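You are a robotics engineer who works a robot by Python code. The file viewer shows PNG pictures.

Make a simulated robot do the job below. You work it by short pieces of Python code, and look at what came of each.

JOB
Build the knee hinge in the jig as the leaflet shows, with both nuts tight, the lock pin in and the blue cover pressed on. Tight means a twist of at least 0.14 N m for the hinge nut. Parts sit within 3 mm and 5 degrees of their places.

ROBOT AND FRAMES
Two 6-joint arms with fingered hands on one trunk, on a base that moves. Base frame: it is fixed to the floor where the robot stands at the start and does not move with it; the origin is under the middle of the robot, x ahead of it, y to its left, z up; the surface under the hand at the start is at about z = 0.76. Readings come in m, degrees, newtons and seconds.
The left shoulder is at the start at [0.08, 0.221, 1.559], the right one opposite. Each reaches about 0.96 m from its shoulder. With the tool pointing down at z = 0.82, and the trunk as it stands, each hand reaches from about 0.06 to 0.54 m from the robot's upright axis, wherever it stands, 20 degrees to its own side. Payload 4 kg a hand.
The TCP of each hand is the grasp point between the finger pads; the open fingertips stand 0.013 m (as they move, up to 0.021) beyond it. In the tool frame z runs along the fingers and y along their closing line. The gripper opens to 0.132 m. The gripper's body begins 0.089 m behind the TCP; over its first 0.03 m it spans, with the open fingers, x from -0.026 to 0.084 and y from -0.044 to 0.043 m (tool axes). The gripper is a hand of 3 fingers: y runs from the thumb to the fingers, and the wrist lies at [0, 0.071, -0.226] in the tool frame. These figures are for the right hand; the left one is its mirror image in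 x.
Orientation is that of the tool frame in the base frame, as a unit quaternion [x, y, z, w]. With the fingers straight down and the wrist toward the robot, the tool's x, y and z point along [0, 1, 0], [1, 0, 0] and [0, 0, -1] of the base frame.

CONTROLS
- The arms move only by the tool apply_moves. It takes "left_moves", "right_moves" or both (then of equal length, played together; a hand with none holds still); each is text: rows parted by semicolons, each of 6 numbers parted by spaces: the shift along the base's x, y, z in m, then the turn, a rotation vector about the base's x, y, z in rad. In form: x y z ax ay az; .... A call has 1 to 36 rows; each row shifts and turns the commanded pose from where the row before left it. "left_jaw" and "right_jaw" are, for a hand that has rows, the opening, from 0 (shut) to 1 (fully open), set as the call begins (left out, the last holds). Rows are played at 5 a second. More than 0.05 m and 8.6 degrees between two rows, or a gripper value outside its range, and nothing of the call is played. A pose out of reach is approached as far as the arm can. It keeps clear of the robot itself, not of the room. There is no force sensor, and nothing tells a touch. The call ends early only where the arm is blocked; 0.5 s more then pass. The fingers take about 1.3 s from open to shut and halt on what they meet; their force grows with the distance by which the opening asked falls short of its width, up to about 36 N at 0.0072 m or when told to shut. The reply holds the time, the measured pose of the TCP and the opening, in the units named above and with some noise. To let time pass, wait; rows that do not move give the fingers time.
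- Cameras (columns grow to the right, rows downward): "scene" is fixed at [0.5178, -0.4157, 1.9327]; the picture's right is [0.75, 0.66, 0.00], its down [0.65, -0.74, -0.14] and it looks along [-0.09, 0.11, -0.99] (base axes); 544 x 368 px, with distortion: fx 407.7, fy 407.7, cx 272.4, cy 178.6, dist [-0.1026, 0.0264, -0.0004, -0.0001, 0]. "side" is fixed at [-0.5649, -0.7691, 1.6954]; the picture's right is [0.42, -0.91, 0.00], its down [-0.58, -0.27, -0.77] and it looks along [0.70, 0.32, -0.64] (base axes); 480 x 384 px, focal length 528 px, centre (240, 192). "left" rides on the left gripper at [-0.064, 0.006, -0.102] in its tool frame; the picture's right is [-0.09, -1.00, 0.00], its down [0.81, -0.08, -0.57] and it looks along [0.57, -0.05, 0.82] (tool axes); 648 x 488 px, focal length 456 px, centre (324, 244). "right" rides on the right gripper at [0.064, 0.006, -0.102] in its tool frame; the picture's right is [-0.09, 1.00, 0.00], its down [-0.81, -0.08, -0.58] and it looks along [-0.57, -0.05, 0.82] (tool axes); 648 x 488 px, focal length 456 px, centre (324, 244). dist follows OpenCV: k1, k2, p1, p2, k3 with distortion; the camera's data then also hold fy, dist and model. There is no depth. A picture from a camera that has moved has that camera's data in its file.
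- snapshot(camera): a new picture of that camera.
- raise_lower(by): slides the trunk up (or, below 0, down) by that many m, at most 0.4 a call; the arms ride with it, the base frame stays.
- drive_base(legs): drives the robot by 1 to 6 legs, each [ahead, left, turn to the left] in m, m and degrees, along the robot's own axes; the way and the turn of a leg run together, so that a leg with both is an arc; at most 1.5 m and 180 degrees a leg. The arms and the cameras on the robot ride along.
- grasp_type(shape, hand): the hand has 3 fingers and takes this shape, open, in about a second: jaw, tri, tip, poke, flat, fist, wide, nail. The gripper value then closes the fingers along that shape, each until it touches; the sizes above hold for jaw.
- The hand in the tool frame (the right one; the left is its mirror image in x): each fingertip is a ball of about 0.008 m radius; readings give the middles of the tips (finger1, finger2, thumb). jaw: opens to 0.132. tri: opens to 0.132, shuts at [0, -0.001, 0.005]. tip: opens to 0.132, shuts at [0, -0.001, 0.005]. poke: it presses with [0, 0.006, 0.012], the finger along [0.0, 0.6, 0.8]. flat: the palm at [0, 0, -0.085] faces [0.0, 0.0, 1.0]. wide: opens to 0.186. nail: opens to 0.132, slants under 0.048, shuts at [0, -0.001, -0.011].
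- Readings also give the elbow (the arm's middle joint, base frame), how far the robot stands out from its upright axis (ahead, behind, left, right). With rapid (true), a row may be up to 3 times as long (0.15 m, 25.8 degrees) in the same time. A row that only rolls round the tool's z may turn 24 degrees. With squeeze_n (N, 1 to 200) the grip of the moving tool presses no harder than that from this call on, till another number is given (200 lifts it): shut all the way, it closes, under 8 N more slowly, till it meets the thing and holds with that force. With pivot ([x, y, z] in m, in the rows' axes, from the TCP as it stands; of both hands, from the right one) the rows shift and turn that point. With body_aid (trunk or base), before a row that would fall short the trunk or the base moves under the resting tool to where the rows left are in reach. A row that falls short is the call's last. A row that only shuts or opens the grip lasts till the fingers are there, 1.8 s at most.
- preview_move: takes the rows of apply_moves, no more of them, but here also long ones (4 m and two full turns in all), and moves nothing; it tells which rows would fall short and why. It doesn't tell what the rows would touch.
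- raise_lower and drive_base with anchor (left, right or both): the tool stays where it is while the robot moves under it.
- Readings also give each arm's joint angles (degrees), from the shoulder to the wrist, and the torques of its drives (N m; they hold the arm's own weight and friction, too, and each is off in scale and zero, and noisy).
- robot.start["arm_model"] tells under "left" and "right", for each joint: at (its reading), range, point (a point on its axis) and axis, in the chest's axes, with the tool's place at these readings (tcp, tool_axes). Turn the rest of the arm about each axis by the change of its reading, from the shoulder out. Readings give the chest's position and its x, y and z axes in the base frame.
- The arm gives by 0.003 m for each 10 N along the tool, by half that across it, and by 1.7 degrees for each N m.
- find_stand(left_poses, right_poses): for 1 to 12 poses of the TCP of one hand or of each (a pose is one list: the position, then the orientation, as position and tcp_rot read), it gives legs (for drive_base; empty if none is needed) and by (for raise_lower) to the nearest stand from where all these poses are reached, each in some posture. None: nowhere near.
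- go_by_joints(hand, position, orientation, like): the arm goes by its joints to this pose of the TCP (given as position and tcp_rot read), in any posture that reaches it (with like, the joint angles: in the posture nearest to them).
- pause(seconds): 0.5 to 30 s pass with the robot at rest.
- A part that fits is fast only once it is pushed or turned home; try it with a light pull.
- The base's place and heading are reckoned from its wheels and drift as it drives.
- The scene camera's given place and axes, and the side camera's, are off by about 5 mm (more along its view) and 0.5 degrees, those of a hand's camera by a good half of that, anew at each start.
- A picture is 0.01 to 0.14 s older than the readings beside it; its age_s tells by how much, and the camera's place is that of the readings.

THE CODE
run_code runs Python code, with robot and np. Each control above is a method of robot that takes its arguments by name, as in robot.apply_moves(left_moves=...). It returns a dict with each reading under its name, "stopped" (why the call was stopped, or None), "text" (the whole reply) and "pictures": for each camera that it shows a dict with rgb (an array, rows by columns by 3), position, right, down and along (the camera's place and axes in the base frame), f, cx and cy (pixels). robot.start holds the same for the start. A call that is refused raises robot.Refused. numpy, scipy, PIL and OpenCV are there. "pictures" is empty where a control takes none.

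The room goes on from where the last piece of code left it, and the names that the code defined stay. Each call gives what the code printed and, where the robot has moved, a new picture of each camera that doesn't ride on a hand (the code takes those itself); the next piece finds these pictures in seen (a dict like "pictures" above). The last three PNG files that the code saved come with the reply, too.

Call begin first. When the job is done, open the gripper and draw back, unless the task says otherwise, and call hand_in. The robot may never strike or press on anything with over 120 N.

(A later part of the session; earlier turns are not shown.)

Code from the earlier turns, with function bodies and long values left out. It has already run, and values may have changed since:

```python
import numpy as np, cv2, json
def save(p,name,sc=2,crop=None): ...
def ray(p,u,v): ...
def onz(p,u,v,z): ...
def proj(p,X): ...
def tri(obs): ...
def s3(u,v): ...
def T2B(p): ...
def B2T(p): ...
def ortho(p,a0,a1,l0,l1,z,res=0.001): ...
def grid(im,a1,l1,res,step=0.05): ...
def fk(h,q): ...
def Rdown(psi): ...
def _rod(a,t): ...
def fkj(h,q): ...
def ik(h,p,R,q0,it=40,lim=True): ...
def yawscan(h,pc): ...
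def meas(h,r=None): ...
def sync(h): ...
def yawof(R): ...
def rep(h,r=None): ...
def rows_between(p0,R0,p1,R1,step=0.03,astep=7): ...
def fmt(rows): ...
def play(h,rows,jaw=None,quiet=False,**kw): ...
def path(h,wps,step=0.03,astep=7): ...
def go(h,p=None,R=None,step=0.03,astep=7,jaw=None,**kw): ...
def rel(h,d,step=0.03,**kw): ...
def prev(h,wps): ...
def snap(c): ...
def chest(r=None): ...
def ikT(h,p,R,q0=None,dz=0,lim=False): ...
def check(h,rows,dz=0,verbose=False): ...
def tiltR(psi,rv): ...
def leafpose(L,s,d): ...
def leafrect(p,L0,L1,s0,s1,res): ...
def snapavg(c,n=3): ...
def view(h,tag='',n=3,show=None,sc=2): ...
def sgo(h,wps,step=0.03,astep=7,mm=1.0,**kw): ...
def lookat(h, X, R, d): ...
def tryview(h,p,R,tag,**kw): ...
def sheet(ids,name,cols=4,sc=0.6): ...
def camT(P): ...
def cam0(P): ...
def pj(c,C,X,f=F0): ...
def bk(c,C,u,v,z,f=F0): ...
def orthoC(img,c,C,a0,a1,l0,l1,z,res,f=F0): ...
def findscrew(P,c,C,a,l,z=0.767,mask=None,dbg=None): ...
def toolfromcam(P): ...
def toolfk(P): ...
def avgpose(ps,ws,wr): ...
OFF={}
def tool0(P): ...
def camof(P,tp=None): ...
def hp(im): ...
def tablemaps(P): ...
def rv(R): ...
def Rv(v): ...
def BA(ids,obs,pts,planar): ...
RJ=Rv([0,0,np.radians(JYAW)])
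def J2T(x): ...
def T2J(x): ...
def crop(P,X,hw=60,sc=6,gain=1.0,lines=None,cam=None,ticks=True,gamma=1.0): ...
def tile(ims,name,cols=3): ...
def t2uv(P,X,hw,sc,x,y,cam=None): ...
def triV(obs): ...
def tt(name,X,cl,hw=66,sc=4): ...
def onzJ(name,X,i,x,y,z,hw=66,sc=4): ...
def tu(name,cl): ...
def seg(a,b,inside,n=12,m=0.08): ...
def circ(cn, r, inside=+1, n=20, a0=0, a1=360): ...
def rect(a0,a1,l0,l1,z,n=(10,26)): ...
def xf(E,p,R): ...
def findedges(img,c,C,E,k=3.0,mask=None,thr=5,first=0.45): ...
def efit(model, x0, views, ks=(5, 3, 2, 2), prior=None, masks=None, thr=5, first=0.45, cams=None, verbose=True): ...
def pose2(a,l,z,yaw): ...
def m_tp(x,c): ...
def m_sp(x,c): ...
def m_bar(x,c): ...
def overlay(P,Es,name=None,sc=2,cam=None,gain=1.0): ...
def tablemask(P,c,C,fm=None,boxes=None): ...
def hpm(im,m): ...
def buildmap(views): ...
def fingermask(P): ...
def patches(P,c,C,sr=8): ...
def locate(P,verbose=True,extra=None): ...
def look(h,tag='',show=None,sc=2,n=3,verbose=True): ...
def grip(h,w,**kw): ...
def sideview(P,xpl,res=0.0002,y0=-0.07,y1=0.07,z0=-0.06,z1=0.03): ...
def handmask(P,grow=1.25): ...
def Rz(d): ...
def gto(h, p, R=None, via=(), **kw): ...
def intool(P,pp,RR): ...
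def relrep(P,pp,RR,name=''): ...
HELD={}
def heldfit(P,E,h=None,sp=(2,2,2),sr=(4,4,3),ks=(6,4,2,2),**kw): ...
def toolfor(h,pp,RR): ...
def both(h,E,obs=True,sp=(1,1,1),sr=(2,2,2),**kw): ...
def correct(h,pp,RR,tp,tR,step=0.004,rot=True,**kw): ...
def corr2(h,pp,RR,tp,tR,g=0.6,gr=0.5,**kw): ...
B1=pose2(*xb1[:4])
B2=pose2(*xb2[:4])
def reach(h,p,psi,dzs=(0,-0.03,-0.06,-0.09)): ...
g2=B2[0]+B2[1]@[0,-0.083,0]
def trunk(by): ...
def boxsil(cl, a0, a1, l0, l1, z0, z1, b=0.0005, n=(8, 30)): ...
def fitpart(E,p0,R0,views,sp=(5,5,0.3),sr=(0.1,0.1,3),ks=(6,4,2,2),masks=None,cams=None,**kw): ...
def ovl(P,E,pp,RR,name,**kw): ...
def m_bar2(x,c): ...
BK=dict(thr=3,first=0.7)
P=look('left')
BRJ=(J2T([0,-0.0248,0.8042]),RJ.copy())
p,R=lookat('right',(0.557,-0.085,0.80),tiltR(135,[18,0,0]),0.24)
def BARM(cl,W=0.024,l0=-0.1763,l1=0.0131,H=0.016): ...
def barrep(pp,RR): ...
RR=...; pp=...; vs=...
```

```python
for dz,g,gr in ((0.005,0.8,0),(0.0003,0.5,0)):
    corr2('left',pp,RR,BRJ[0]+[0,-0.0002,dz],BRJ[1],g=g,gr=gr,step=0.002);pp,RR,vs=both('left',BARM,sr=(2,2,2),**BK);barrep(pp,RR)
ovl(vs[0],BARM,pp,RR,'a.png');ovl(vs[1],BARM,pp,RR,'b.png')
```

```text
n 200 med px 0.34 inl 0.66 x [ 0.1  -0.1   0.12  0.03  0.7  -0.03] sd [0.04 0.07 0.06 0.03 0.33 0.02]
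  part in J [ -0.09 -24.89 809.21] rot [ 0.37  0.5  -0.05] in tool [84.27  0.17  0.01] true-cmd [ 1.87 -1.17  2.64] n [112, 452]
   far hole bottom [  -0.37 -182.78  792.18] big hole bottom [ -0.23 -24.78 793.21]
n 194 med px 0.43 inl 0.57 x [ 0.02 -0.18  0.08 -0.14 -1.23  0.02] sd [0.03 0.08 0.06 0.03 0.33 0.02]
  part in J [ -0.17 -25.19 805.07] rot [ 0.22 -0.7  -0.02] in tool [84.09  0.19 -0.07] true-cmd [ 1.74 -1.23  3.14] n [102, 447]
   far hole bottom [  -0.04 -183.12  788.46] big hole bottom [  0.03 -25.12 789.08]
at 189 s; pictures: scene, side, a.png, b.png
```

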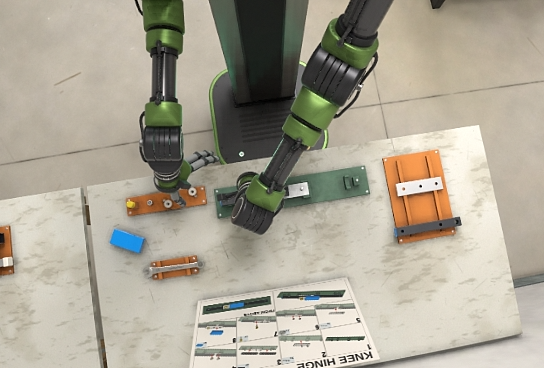

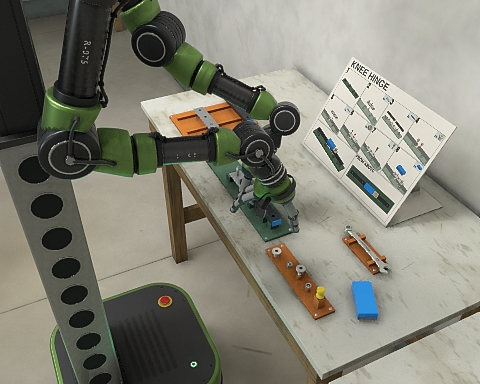

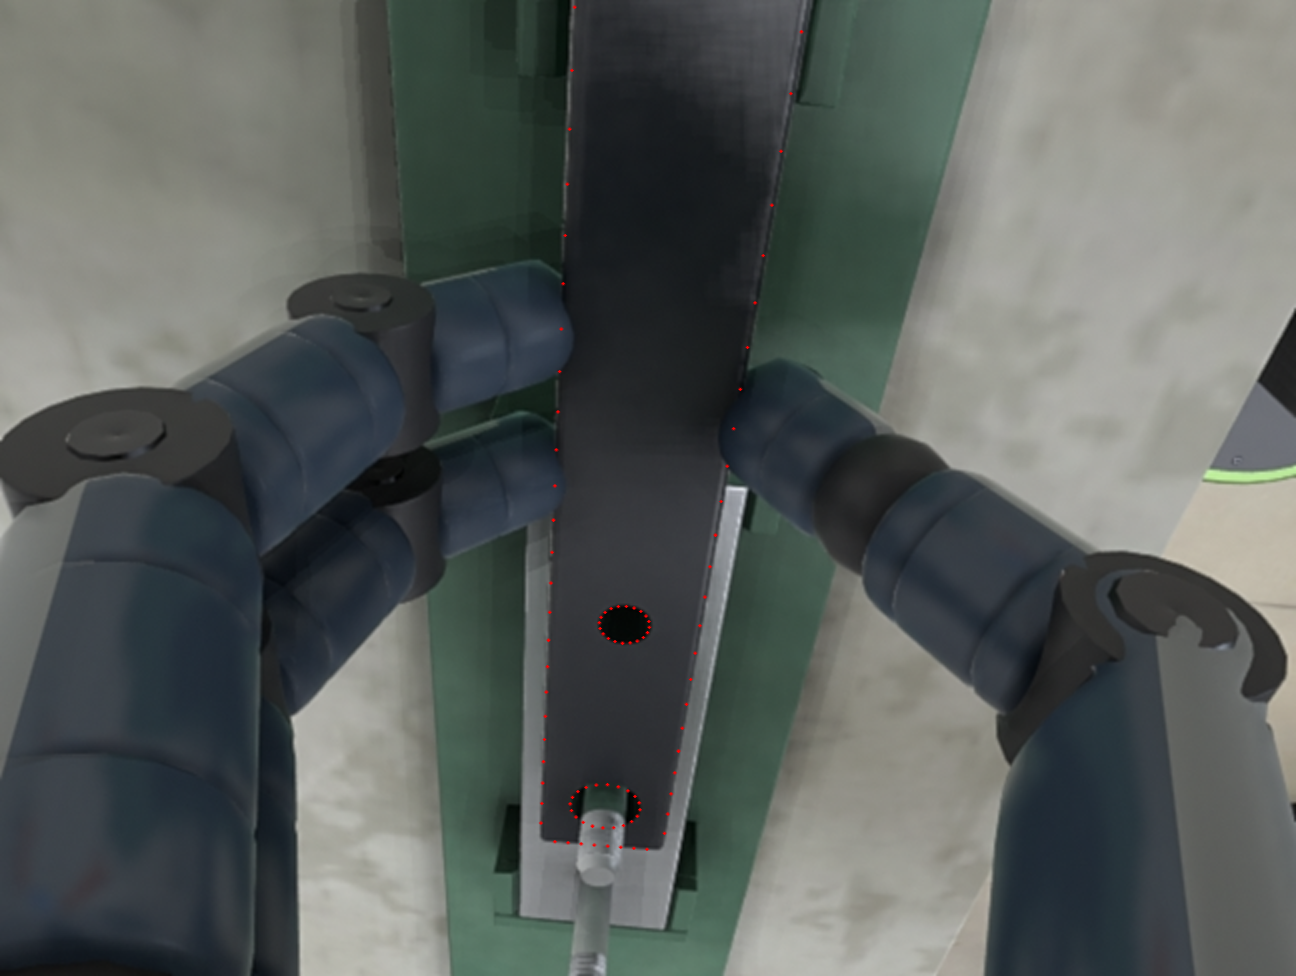

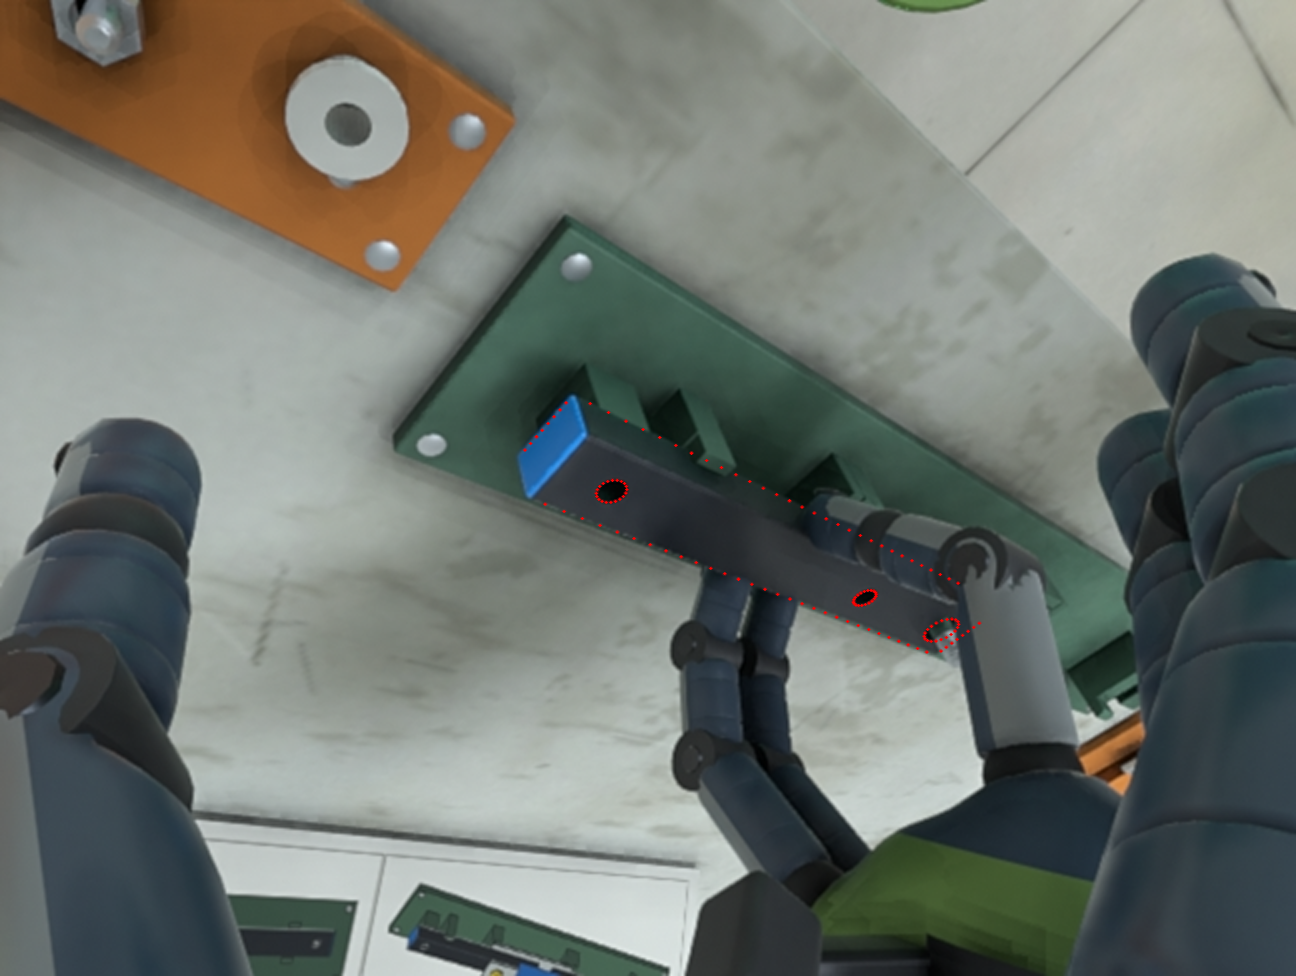

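```python
rel('left',(0,0.0004,-0.0012),step=0.001,quiet=True);pp,RR,vs=both('left',BARM,sr=(2,2,2),**BK);barrep(pp,RR)
grip('left',0.036,n=5)
rel('left',(0,0,0.04),step=0.01)
P=look('left');PR=look('right')
pp,RR=fitpart(BARM,pp,RJ,[P,PR],sp=(2,2,2),sr=(1,1,1),**BK);print((T2J(pp)*1e3).round(2),np.degrees(rv(RJ.T@RR)));barrep(pp,RR)
BRF=(pp,RR)
ovl(P,BARM,pp,RR,'a.png')
```

```text
n 187 med px 0.45 inl 0.59 x [-0.03  0.08  0.11  0.03  0.4   0.02] sd [0.04 0.08 0.06 0.03 0.33 0.02]
  part in J [ -0.09 -25.09 804.9 ] rot [ 0.22 -0.24  0.01] in tool [84.17  0.17 -0.18] true-cmd [ 1.86 -1.62  4.11] n [102, 446]
   far hole bottom [   0.02 -183.03  788.28] big hole bottom [ -0.02 -25.03 788.9 ]
l t=192.0 p=[ 0.5568 -0.0215  0.8035] yaw=0.2 z=[ 0.045  0.001 -0.999] err_mm=[ 1.  -2.1  3. ] err_deg=[ 0.2  0.2 -0.4] w=0.0354 q=[-40  22   0  45  24 -97  38] ch=1.530 stop=None
  tips [[-0.0117, 0.0259, 0.0051], [0.0116, 0.0268, 0.0051], [0.0005, -0.0261, 0.0044]]
l t=193.3 p=[ 0.5569 -0.0208  0.8425] yaw=0.3 z=[ 0.045  0.001 -0.999] err_mm=[ 1.1 -1.4  2. ] err_deg=[ 0.2  0.2 -0.3] w=0.0354 q=[ -40   18    0   59   24 -106   41] ch=1.530 stop=None
#98 left n=228 e=0.08 d=[-1.09 -0.62  1.08 -0.03  0.05  0.02] tool=[557.2  -19.94 843.13] true-cmd=[ 1.43 -0.53  2.66] [ 0.18  0.18 -0.3 ]
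#99 right n=462 e=0.05 d=[-0.57  0.42 -0.07  0.03 -0.04  0.03] tool=[ 500.46 -156.82  875.85] true-cmd=[-0.8   2.41  0.27] [ 0.02 -0.03  0.09]
n 192 med px 0.35 inl 0.66 x [ 0.1   0.04 -0.13  0.22  1.31  0.02] sd [0.04 0.08 0.09 0.04 0.35 0.03]
[  0.01 -25.05 804.76] [0.2307 1.3096 0.0174]
   far hole bottom [  -0.31 -182.98  788.13] big hole bottom [ -0.35 -24.98 788.77]
at 193 s; pictures: scene, side, a.png
```

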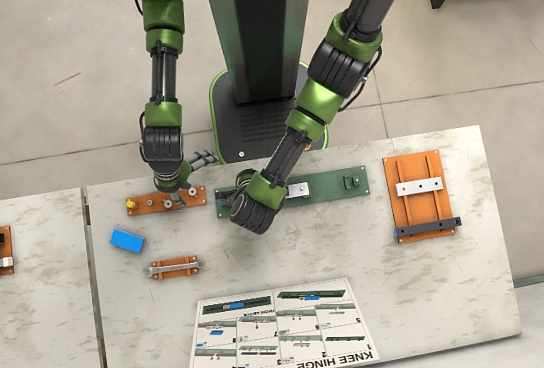

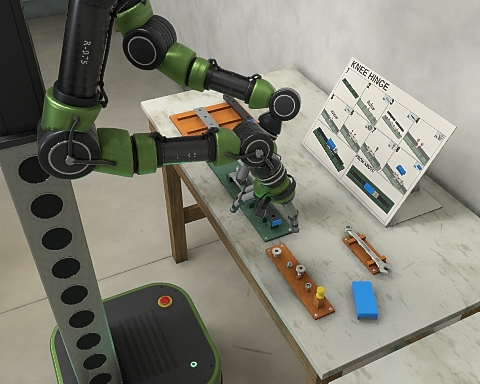

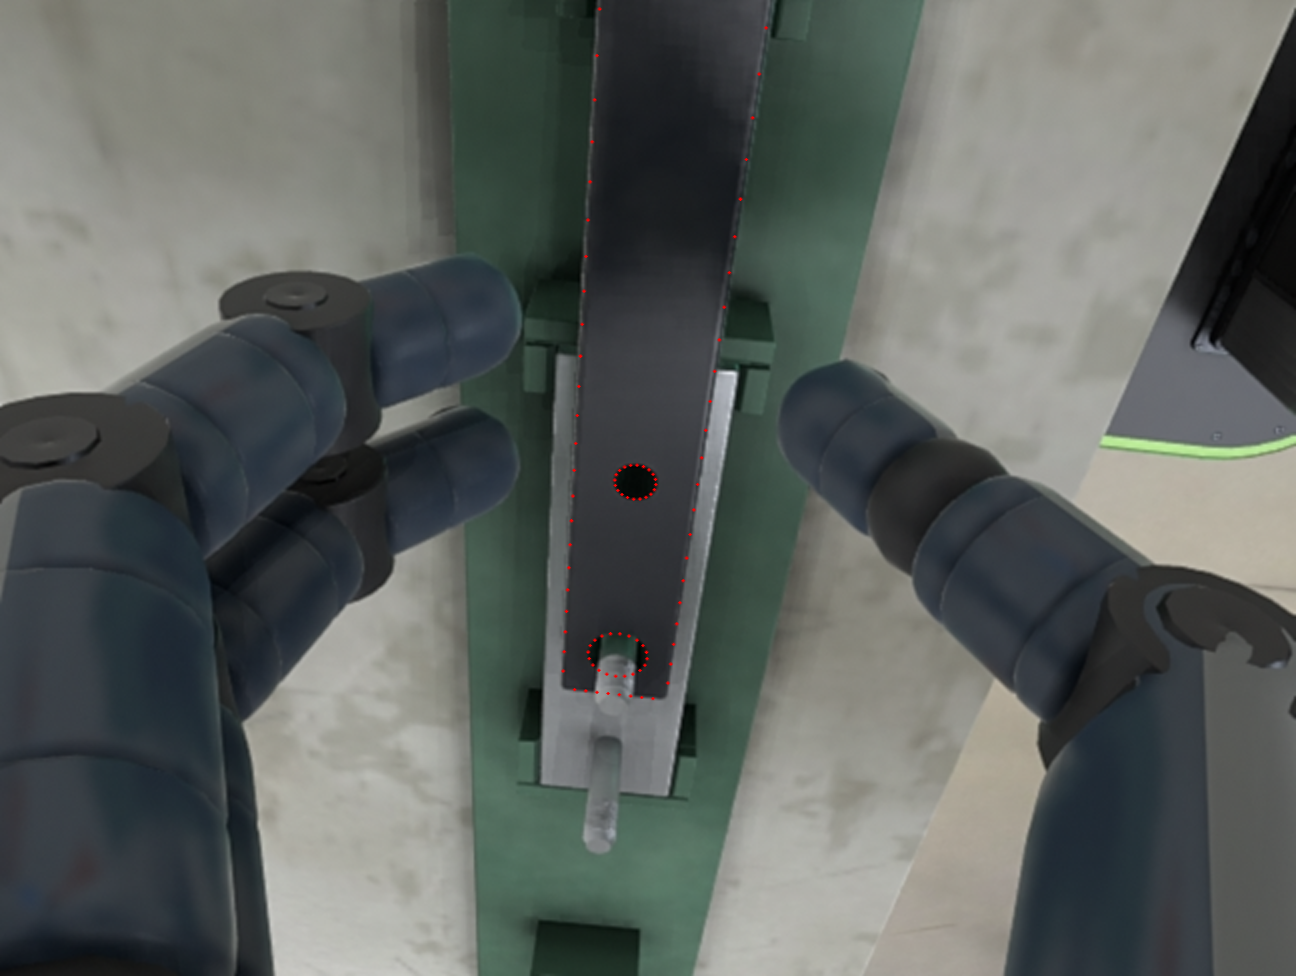

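```python
OFF['left']=np.array([0.0027,-0.0004,0.0015])
gto('left',g2+[0,0,0.032],180.44,via=[((0.62,0.05,0.86),20),((0.62,0.2,0.865),80),((0.66,0.38,0.86),140)])
P=look('left');pp,RR=fitpart(BARM,*B2,[P],sp=(5,5,.5),**BK);relrep(P,pp+RR@[0,-0.083,0],RR)
d=pp+RR@[0,-0.083,0]-P['tool'][0]
rel('left',(d[0],d[1],d[2]+0.012),step=0.01);P=look('left');pp,RR=fitpart(BARM,*B2,[P],sp=(5,5,.5),**BK);relrep(P,pp+RR@[0,-0.083,0],RR)
d=pp+RR@[0,-0.083,0]-P['tool'][0]
rel('left',(d[0]*.6,d[1]*.6,d[2]+0.0002),step=0.004);P=look('left');pp,RR=fitpart(BARM,*B2,[P],sp=(5,5,.5),**BK);relrep(P,pp+RR@[0,-0.083,0],RR)
ovl(P,BARM,pp,RR,'a.png')
```

```text
l t=199.5 p=[0.7144 0.449  0.827 ] yaw=-179.6 z=[ 0.004  0.005 -1.   ] err_mm=[1.6 1.1 2.3] err_deg=[ 0.3 -0.2 -0. ] w=0.0354 q=[ 22   9   0  69  20 -41 148] ch=1.528 stop=None
#100 left n=146 e=0.04 d=[-0.17  0.04  0.88 -0.05  0.03  0.02] tool=[715.06 448.3  827.32] true-cmd=[2.21 0.41 2.67] [ 0.19 -0.18  0.06]
n 90 med px 0.37 inl 0.71 x [-0.07  0.32  1.03  0.08 -0.   -0.07] sd [0.06 0.06 0.25 0.08 0.1  0.03]
 part-tool(T) mm [  0.31  -0.5  -32.27] in tool [ 0.6  -0.2  32.27] part rot [ 0.08 -0.    0.37] tool yaw -179.5
l t=201.0 p=[0.7148 0.4472 0.8065] yaw=-179.6 z=[ 0.001  0.002 -1.   ] err_mm=[ 1.6 -0.2  2.1] err_deg=[ 0.1 -0.  -0. ] w=0.0354 q=[ 22  10   0  63  22 -37 145] ch=1.528 stop=None
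#101 left n=28 e=0.06 d=[ 0.37  0.58  0.21 -0.   -0.    0.01] tool=[715.68 448.08 806.31] true-cmd=[2.52 0.69 1.93] [ 0.07 -0.08 -0.01]
n 89 med px 0.33 inl 0.7 x [ 0.03  0.14  0.9   0.15 -0.01 -0.11] sd [0.05 0.05 0.23 0.07 0.1  0.03]
 part-tool(T) mm [ -0.26  -0.46 -11.47] in tool [ 0.47  0.28 11.47] part rot [ 0.15 -0.01  0.33] tool yaw -179.57
l t=202.1 p=[0.7145 0.4466 0.7967] yaw=-179.6 z=[ 0.001  0.002 -1.   ] err_mm=[ 1.5 -0.5  3.6] err_deg=[ 0.1 -0.  -0. ] w=0.0354 q=[ 21  11   0  60  24 -35 144] ch=1.528 stop=None
#102 left n=0 e=0.00 d=[0. 0. 0. 0. 0. 0.] tool=[715.39 446.86 795.56] true-cmd=[ 2.39 -0.25  2.45] [ 0.1  -0.16 -0.06]
n 87 med px 0.39 inl 0.67 x [-0.27  0.75  1.55  0.15 -0.01 -0.1 ] sd [0.05 0.05 0.23 0.07 0.1  0.03]
 part-tool(T) mm [-0.26  1.38 -0.07] in tool [-1.38  0.25  0.07] part rot [ 0.15 -0.01  0.34] tool yaw -179.62
at 202 s; pictures: scene, side, a.png
```

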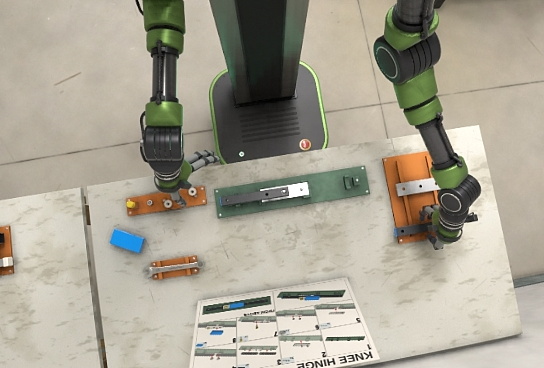

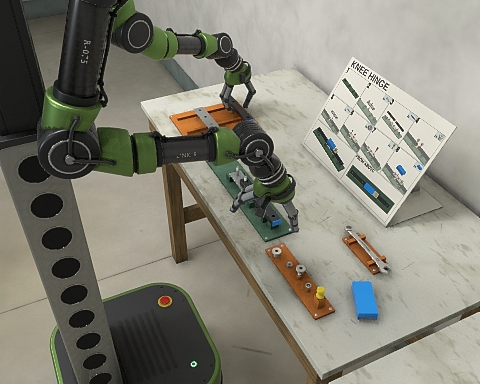

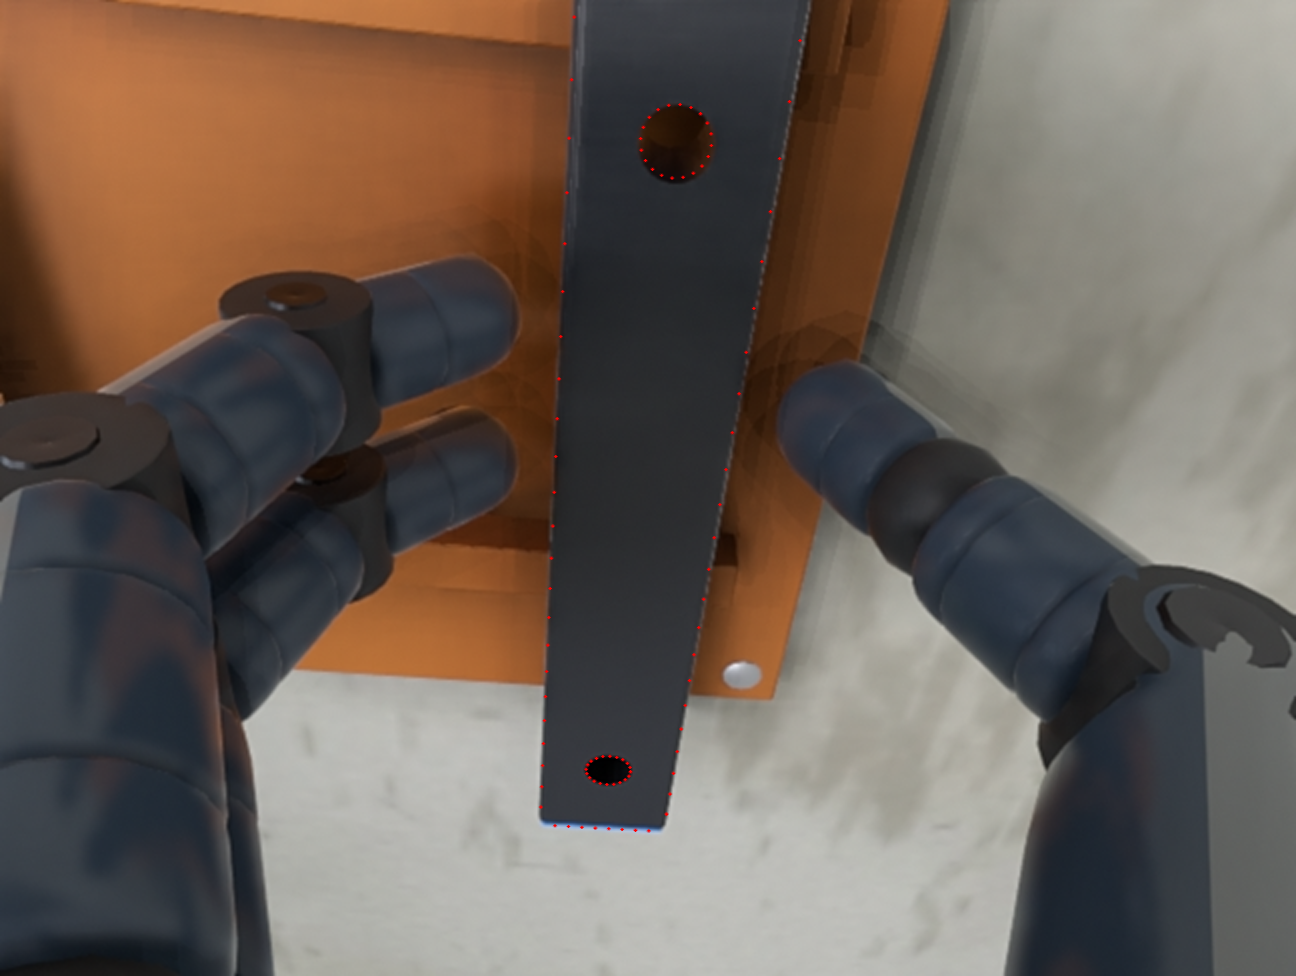

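```python
rel('left',(0,0,-0.0005),quiet=True)
grip('left',0,n=6,squeeze_n=6);grip('left',0,n=4,squeeze_n=25)
P=look('left');pp,RR=fitpart(BARM,*B2,[P],sp=(5,5,.5),**BK);relrep(P,pp,RR);HELD['left']=intool(P,pp,RR)
rel('left',(0,0,0.008),step=0.003);P=look('left');pp,RR=heldfit(P,BARM,sp=(1,1,1),**BK)
rel('left',(0,0,0.022),step=0.008);P=look('left');pp,RR=heldfit(P,BARM,sp=(1,1,1),**BK)
ovl(P,BARM,pp,RR,'a.png')
sgo('left',[((0.67,0.40,0.83),None)],step=0.02)
trunk(0.045)
```

```text
l t=204.5 p=[0.7146 0.4468 0.7942] yaw=-179.6 z=[ 0.001  0.002 -1.   ] err_mm=[ 1.6 -0.3  1.6] err_deg=[ 0.1 -0.  -0. ] w=0.0203 q=[ 22  11   0  60  24 -35 144] ch=1.528 stop=None
  tips [[-0.0118, 0.019, 0.0046], [0.011, 0.0191, 0.0046], [-0.0009, -0.0188, 0.0034]]
l t=205.4 p=[0.7148 0.4468 0.7938] yaw=-179.6 z=[ 0.001  0.002 -1.   ] err_mm=[ 1.8 -0.3  1.2] err_deg=[ 0.1 -0.  -0. ] w=0.0212 q=[ 22  11   0  60  24 -35 144] ch=1.528 stop=None
  tips [[-0.0118, 0.019, 0.0046], [0.011, 0.0191, 0.0046], [-0.0004, -0.0182, 0.0029]]
#103 left n=0 e=0.00 d=[0. 0. 0. 0. 0. 0.] tool=[715.35 447.13 793.89] true-cmd=[2.35 0.02 1.28] [ 0.08 -0.09 -0.02]
n 77 med px 0.48 inl 0.64 x [-1.04  0.4   1.07  0.02 -0.02 -0.27] sd [0.06 0.07 0.23 0.07 0.1  0.03]
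 part-tool(T) mm [-1.48 83.75  1.33] in tool [-83.76   0.86  -1.22] part rot [ 0.02 -0.02  0.17] tool yaw -179.58
l t=206.6 p=[0.7133 0.4467 0.8035] yaw=-179.6 z=[ 0.001  0.002 -1.   ] err_mm=[ 0.3 -0.4  2.9] err_deg=[ 0.1 -0.  -0. ] w=0.0212 q=[ 22  10   0  62  23 -37 145] ch=1.528 stop=None
#104 left n=0 e=0.00 d=[0. 0. 0. 0. 0. 0.] tool=[714.77 446.95 802.5 ] true-cmd=[ 1.77 -0.15  1.89] [ 0.06 -0.1  -0.03]
n 77 med px 0.28 inl 0.86 x [-0.64  0.53  2.33  0.72 -3.01  0.22] sd [0.04 0.05 0.28 0.09 0.59 0.02]
 part-tool(T) mm [-2.1  84.28  3.64] in tool [-84.3    1.49  -3.55] part rot [ 0.72 -3.04  0.38] tool yaw -179.59
l t=207.7 p=[0.7152 0.4473 0.8246] yaw=-179.6 z=[ 0.001  0.002 -1.   ] err_mm=[2.2 0.2 2. ] err_deg=[ 0.1 -0.  -0. ] w=0.0214 q=[ 22   9   0  68  21 -41 148] ch=1.528 stop=None
#105 left n=71 e=0.04 d=[-0.18 -0.27  0.31 -0.01  0.01 -0.02] tool=[715.24 446.87 824.52] true-cmd=[ 2.23 -0.24  1.91] [ 0.08 -0.15  0.01]
n 78 med px 0.25 inl 0.82 x [-0.01  0.2   1.25  0.37  0.6   0.07] sd [0.05 0.06 0.31 0.1  0.44 0.03]
 part-tool(T) mm [-2.17 84.48  4.92] in tool [-84.5    1.5   -4.81] part rot [ 1.12 -2.5   0.48] tool yaw -179.55
l t=209.0 p=[0.6723 0.3994 0.8316] yaw=-179.6 z=[ 0.001  0.002 -1.   ] err_mm=[ 2.3 -0.6  1.6] err_deg=[ 0.1 -0.  -0. ] w=0.0214 q=[ 17  -1   0  81  16 -42 155] ch=1.529 stop=None
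trunk 1.5293 1.5743 None
l t=210.0 p=[0.6719 0.399  0.8755] yaw=-179.6 z=[ 0.001  0.002 -1.   ] err_mm=[ 1.9 -1.   0.5] err_deg=[ 0.1 -0.  -0. ] w=0.0214 q=[ 17  -1   0  81  16 -42 155] ch=1.574 stop=None
r t=210.0 p=[ 0.5006 -0.1564  0.9201] yaw=136.5 z=[-0.002  0.309 -0.951] err_mm=[-0.6  2.9 -0.5] err_deg=[-0.   0.1  0.1] w=0.1320 q=[   8  -27    0  111   -9  -56 -136] ch=1.574 stop=None
at 210 s; pictures: scene, side, a.png
```

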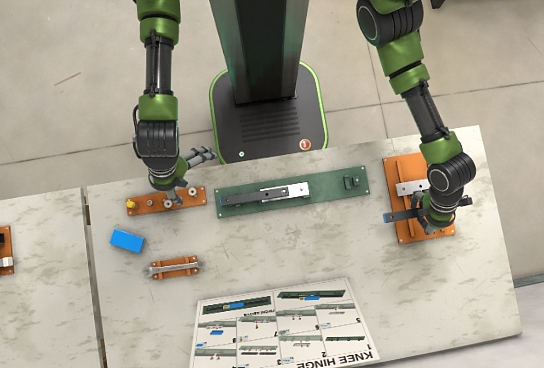

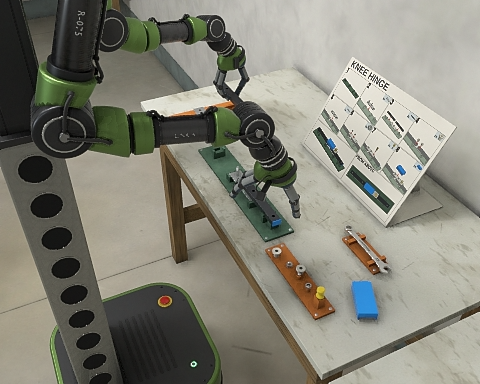

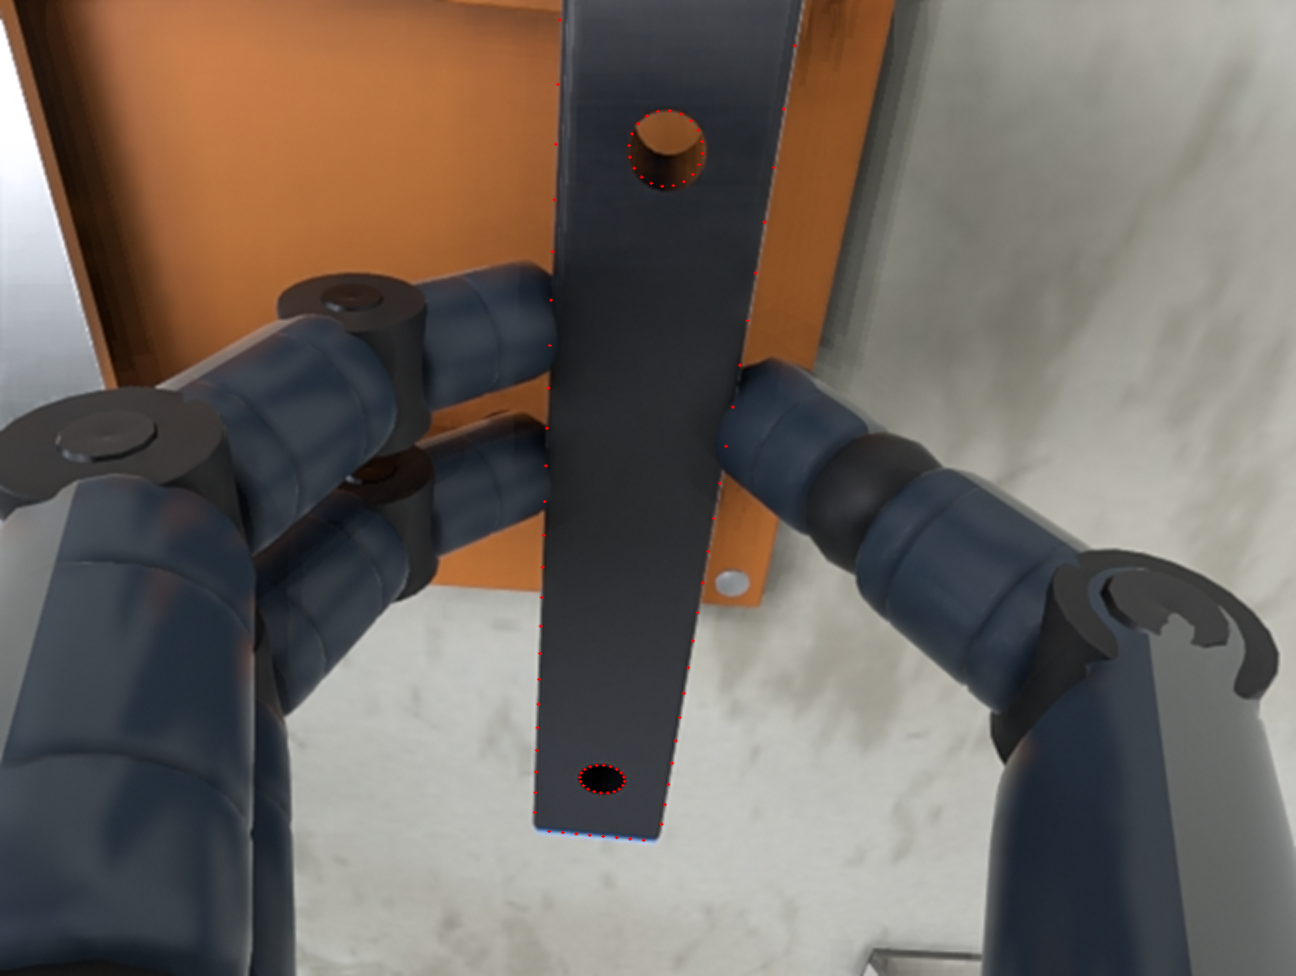

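```python
BLJ=(J2T([0,0.0253,0.8047]),RJ@Rz(180))
a,b=HELD['left'];HELD['left']=(np.array([-0.0842,0.0014,-0.002]),Rdown(180.4).T@Rv(np.radians([0.3,-2.5,0]))@Rz(0.45))
p,R=toolfor('left',BLJ[0]+[0,0,0.040],BLJ[1]);print(p,np.degrees(rv(R@Rdown(0).T)))
gto('left',p,R,via=[((0.64,0.33,0.865),120),((0.63,0.26,0.855),60),((0.62,0.21,0.845),R)],step=0.02,astep=6)
p,R=lookat('right',(0.557,0.115,0.81),tiltR(140,[22,0,0]),0.25);print(p)
sgo('right',[(p+[0,0,0.03],R),(p,R)])
PR=look('right');P=look('left')
a,b=HELD['left'];pp,RR=fitpart(BARM,P['tool'][0]+P['tool'][1]@a,P['tool'][1]@b,[P,PR],sp=(2,2,3),sr=(2,3,2),ks=(8,5,3,2),**BK);HELD['left']=intool(P,pp,RR)
pp,RR,vs=both('left',BARM,sr=(2,3,2),**BK);barrep(pp,RR)
ovl(vs[0],BARM,pp,RR,'a.png');ovl(vs[1],BARM,pp,RR,'b.png')
```

```text
[0.5554 0.1977 0.8431] [ 0.2888 -2.5013  0.2864]
l t=217.6 p=[0.5541 0.1972 0.845 ] yaw=0.4 z=[ 0.043  0.007 -0.999] err_mm=[ 1.4 -0.9  3.4] err_deg=[0.1 0.1 0.1] w=0.0206 q=[ -15    3    0   72    9 -111   16] ch=1.573 stop=None
[0.5016 0.0245 0.8846]
r t=219.7 p=[0.5011 0.0287 0.8855] yaw=142.5 z=[-0.004  0.372 -0.928] err_mm=[-0.5  4.2  0.9] err_deg=[-0.2  0.1  0.4] w=0.1320 q=[-35 -20   0 100 -24 -60 -91] ch=1.574 stop=None
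#106 right n=339 e=0.05 d=[-0.13  1.72 -0.22  0.05 -0.06 -0.01] tool=[501.13  28.99 884.83] true-cmd=[-0.42  4.47  0.28] [-0.1   0.04  0.33]
#107 left n=119 e=0.12 d=[-0.57  0.79  0.36  0.04  0.02  0.07] tool=[554.21 198.68 844.08] true-cmd=[1.49 0.55 2.52] [ 0.06 -0.03  0.15]
n 198 med px 0.31 inl 0.79 x [-1.13  0.29 -2.59  1.25 -0.92 -0.05] sd [0.03 0.05 0.05 0.02 0.28 0.02]
n 198 med px 0.3 inl 0.77 x [-0.   -0.03  0.03 -0.01  0.03  0.  ] sd [0.04 0.04 0.05 0.02 0.28 0.02]
  part in J [ -2.13  26.52 843.09] rot [   1.45    2.02 -179.89] in tool [-83.95   0.15   0.51] true-cmd [1.49 0.54 2.53] n [119, 341]
   far hole bottom [ -2.17 184.84 830.64] big hole bottom [ -1.87  26.88 827.09]
at 220 s; pictures: scene, side, a.png, b.png
```

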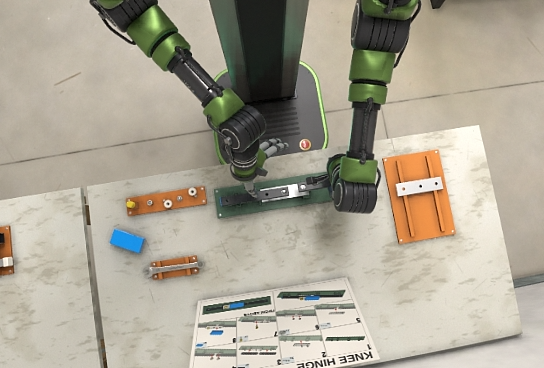

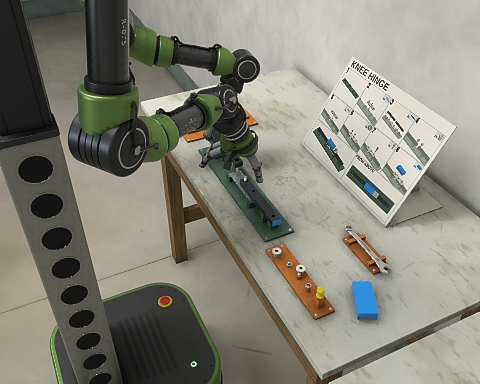

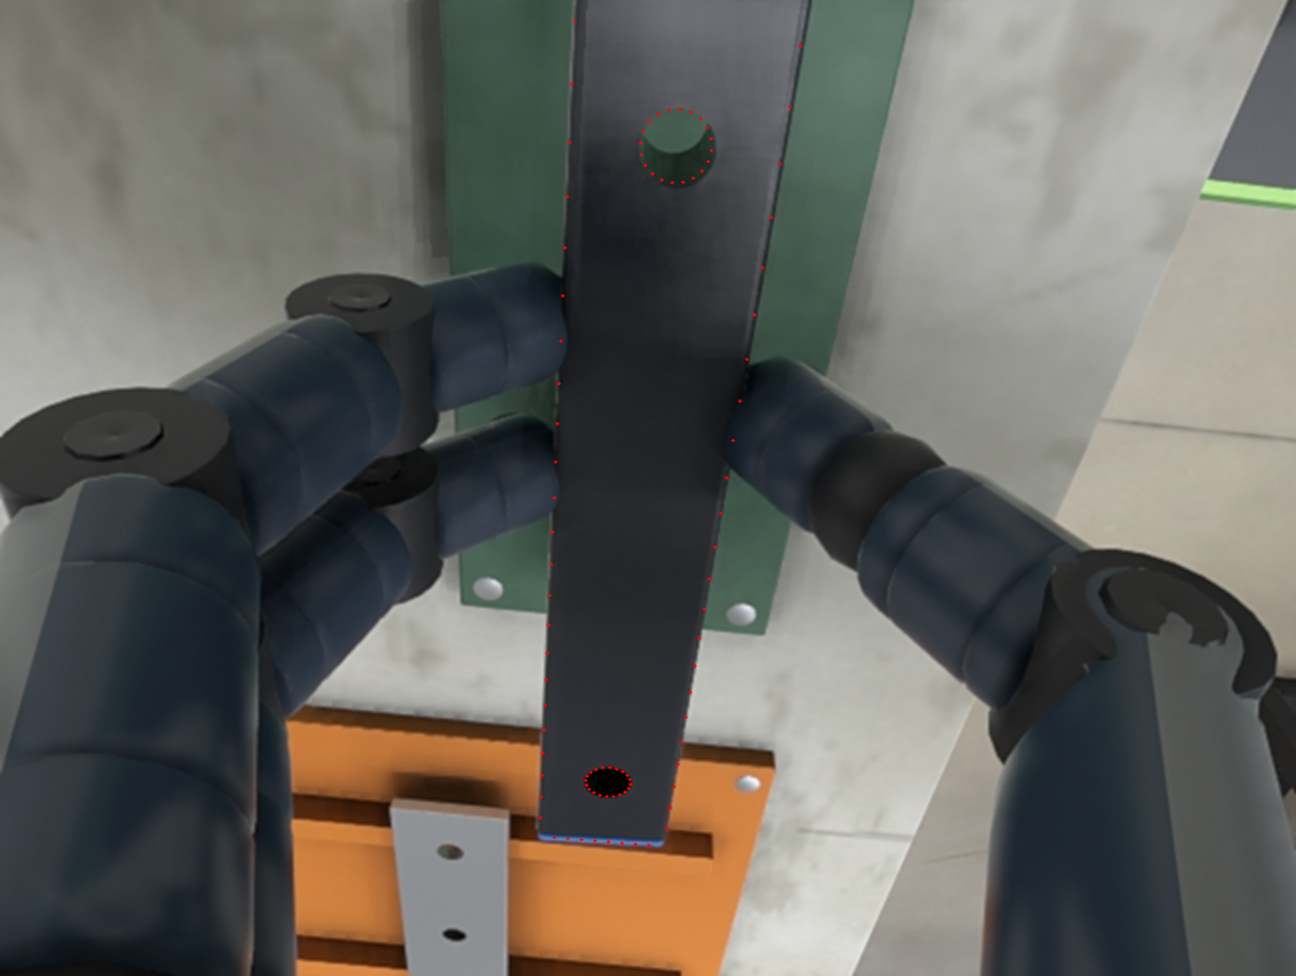

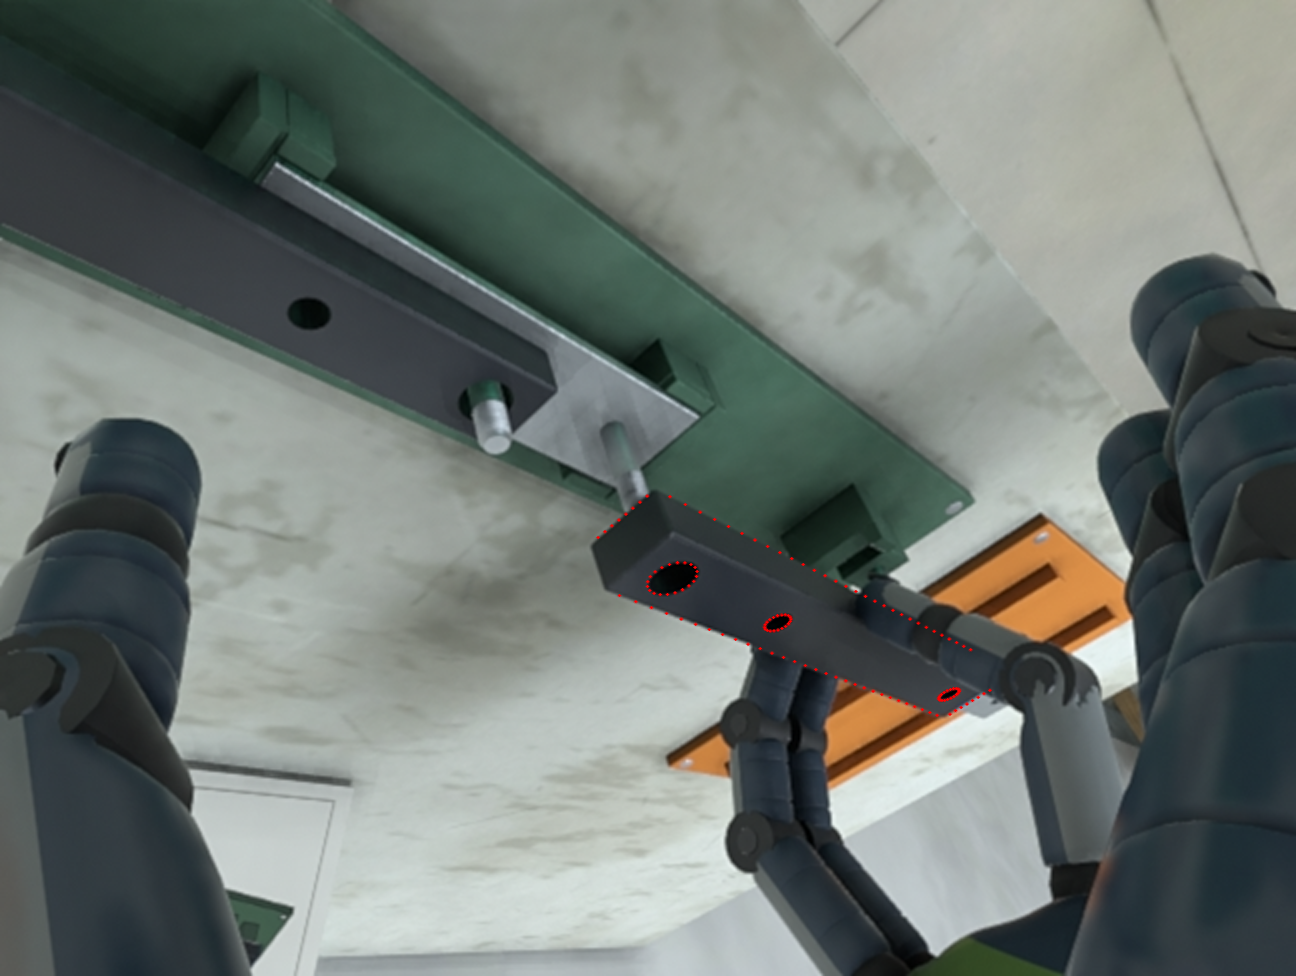

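```python
for dz,g,gr in ((0.035,0.9,0.9),(0.021,0.7,0.6),(0.0115,0.6,0.5)):
    corr2('left',pp,RR,BLJ[0]+[0,0,dz],BLJ[1],g=g,gr=gr);pp,RR,vs=both('left',BARM,sr=(2,2,2),**BK);barrep(pp,RR)
ovl(vs[0],BARM,pp,RR,'a.png');ovl(vs[1],BARM,pp,RR,'b.png')
```

```text
n 201 med px 0.21 inl 0.77 x [-0.04  0.68 -0.4  -0.02 -0.78  0.01] sd [0.04 0.04 0.05 0.02 0.28 0.02]
  part in J [  0.39  25.54 839.93] rot [   1.17   -0.04 -179.86] in tool [-83.26   0.1    0.9 ] true-cmd [ 1.96 -0.02  2.97] n [112, 337]
   far hole bottom [  0.23 183.53 823.85] big hole bottom [  0.6   25.53 823.94]
n 198 med px 0.25 inl 0.75 x [-0.01 -0.11  0.13 -0.01  0.18 -0.05] sd [0.04 0.05 0.06 0.02 0.31 0.02]
  part in J [ -1.12  24.91 825.91] rot [ -0.67   0.08 179.58] in tool [-83.38   0.1    0.77] true-cmd [ 1.35 -0.37  3.  ] n [94, 347]
   far hole bottom [  0.14 182.89 809.77] big hole bottom [ -1.    24.9  809.91]
n 187 med px 0.31 inl 0.72 x [-0.48 -0.42  1.01 -0.49  0.2  -0.21] sd [0.04 0.05 0.07 0.03 0.33 0.02]
  part in J [ -0.37  24.71 816.81] rot [  0.22   0.77 179.89] in tool [-83.81  -0.37  -0.24] true-cmd [ 1.46 -0.39  2.65] n [98, 356]
   far hole bottom [ -0.12 182.56 799.46] big hole bottom [ -0.41  24.57 800.82]
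at 223 s; pictures: scene, side, a.png, b.png
```

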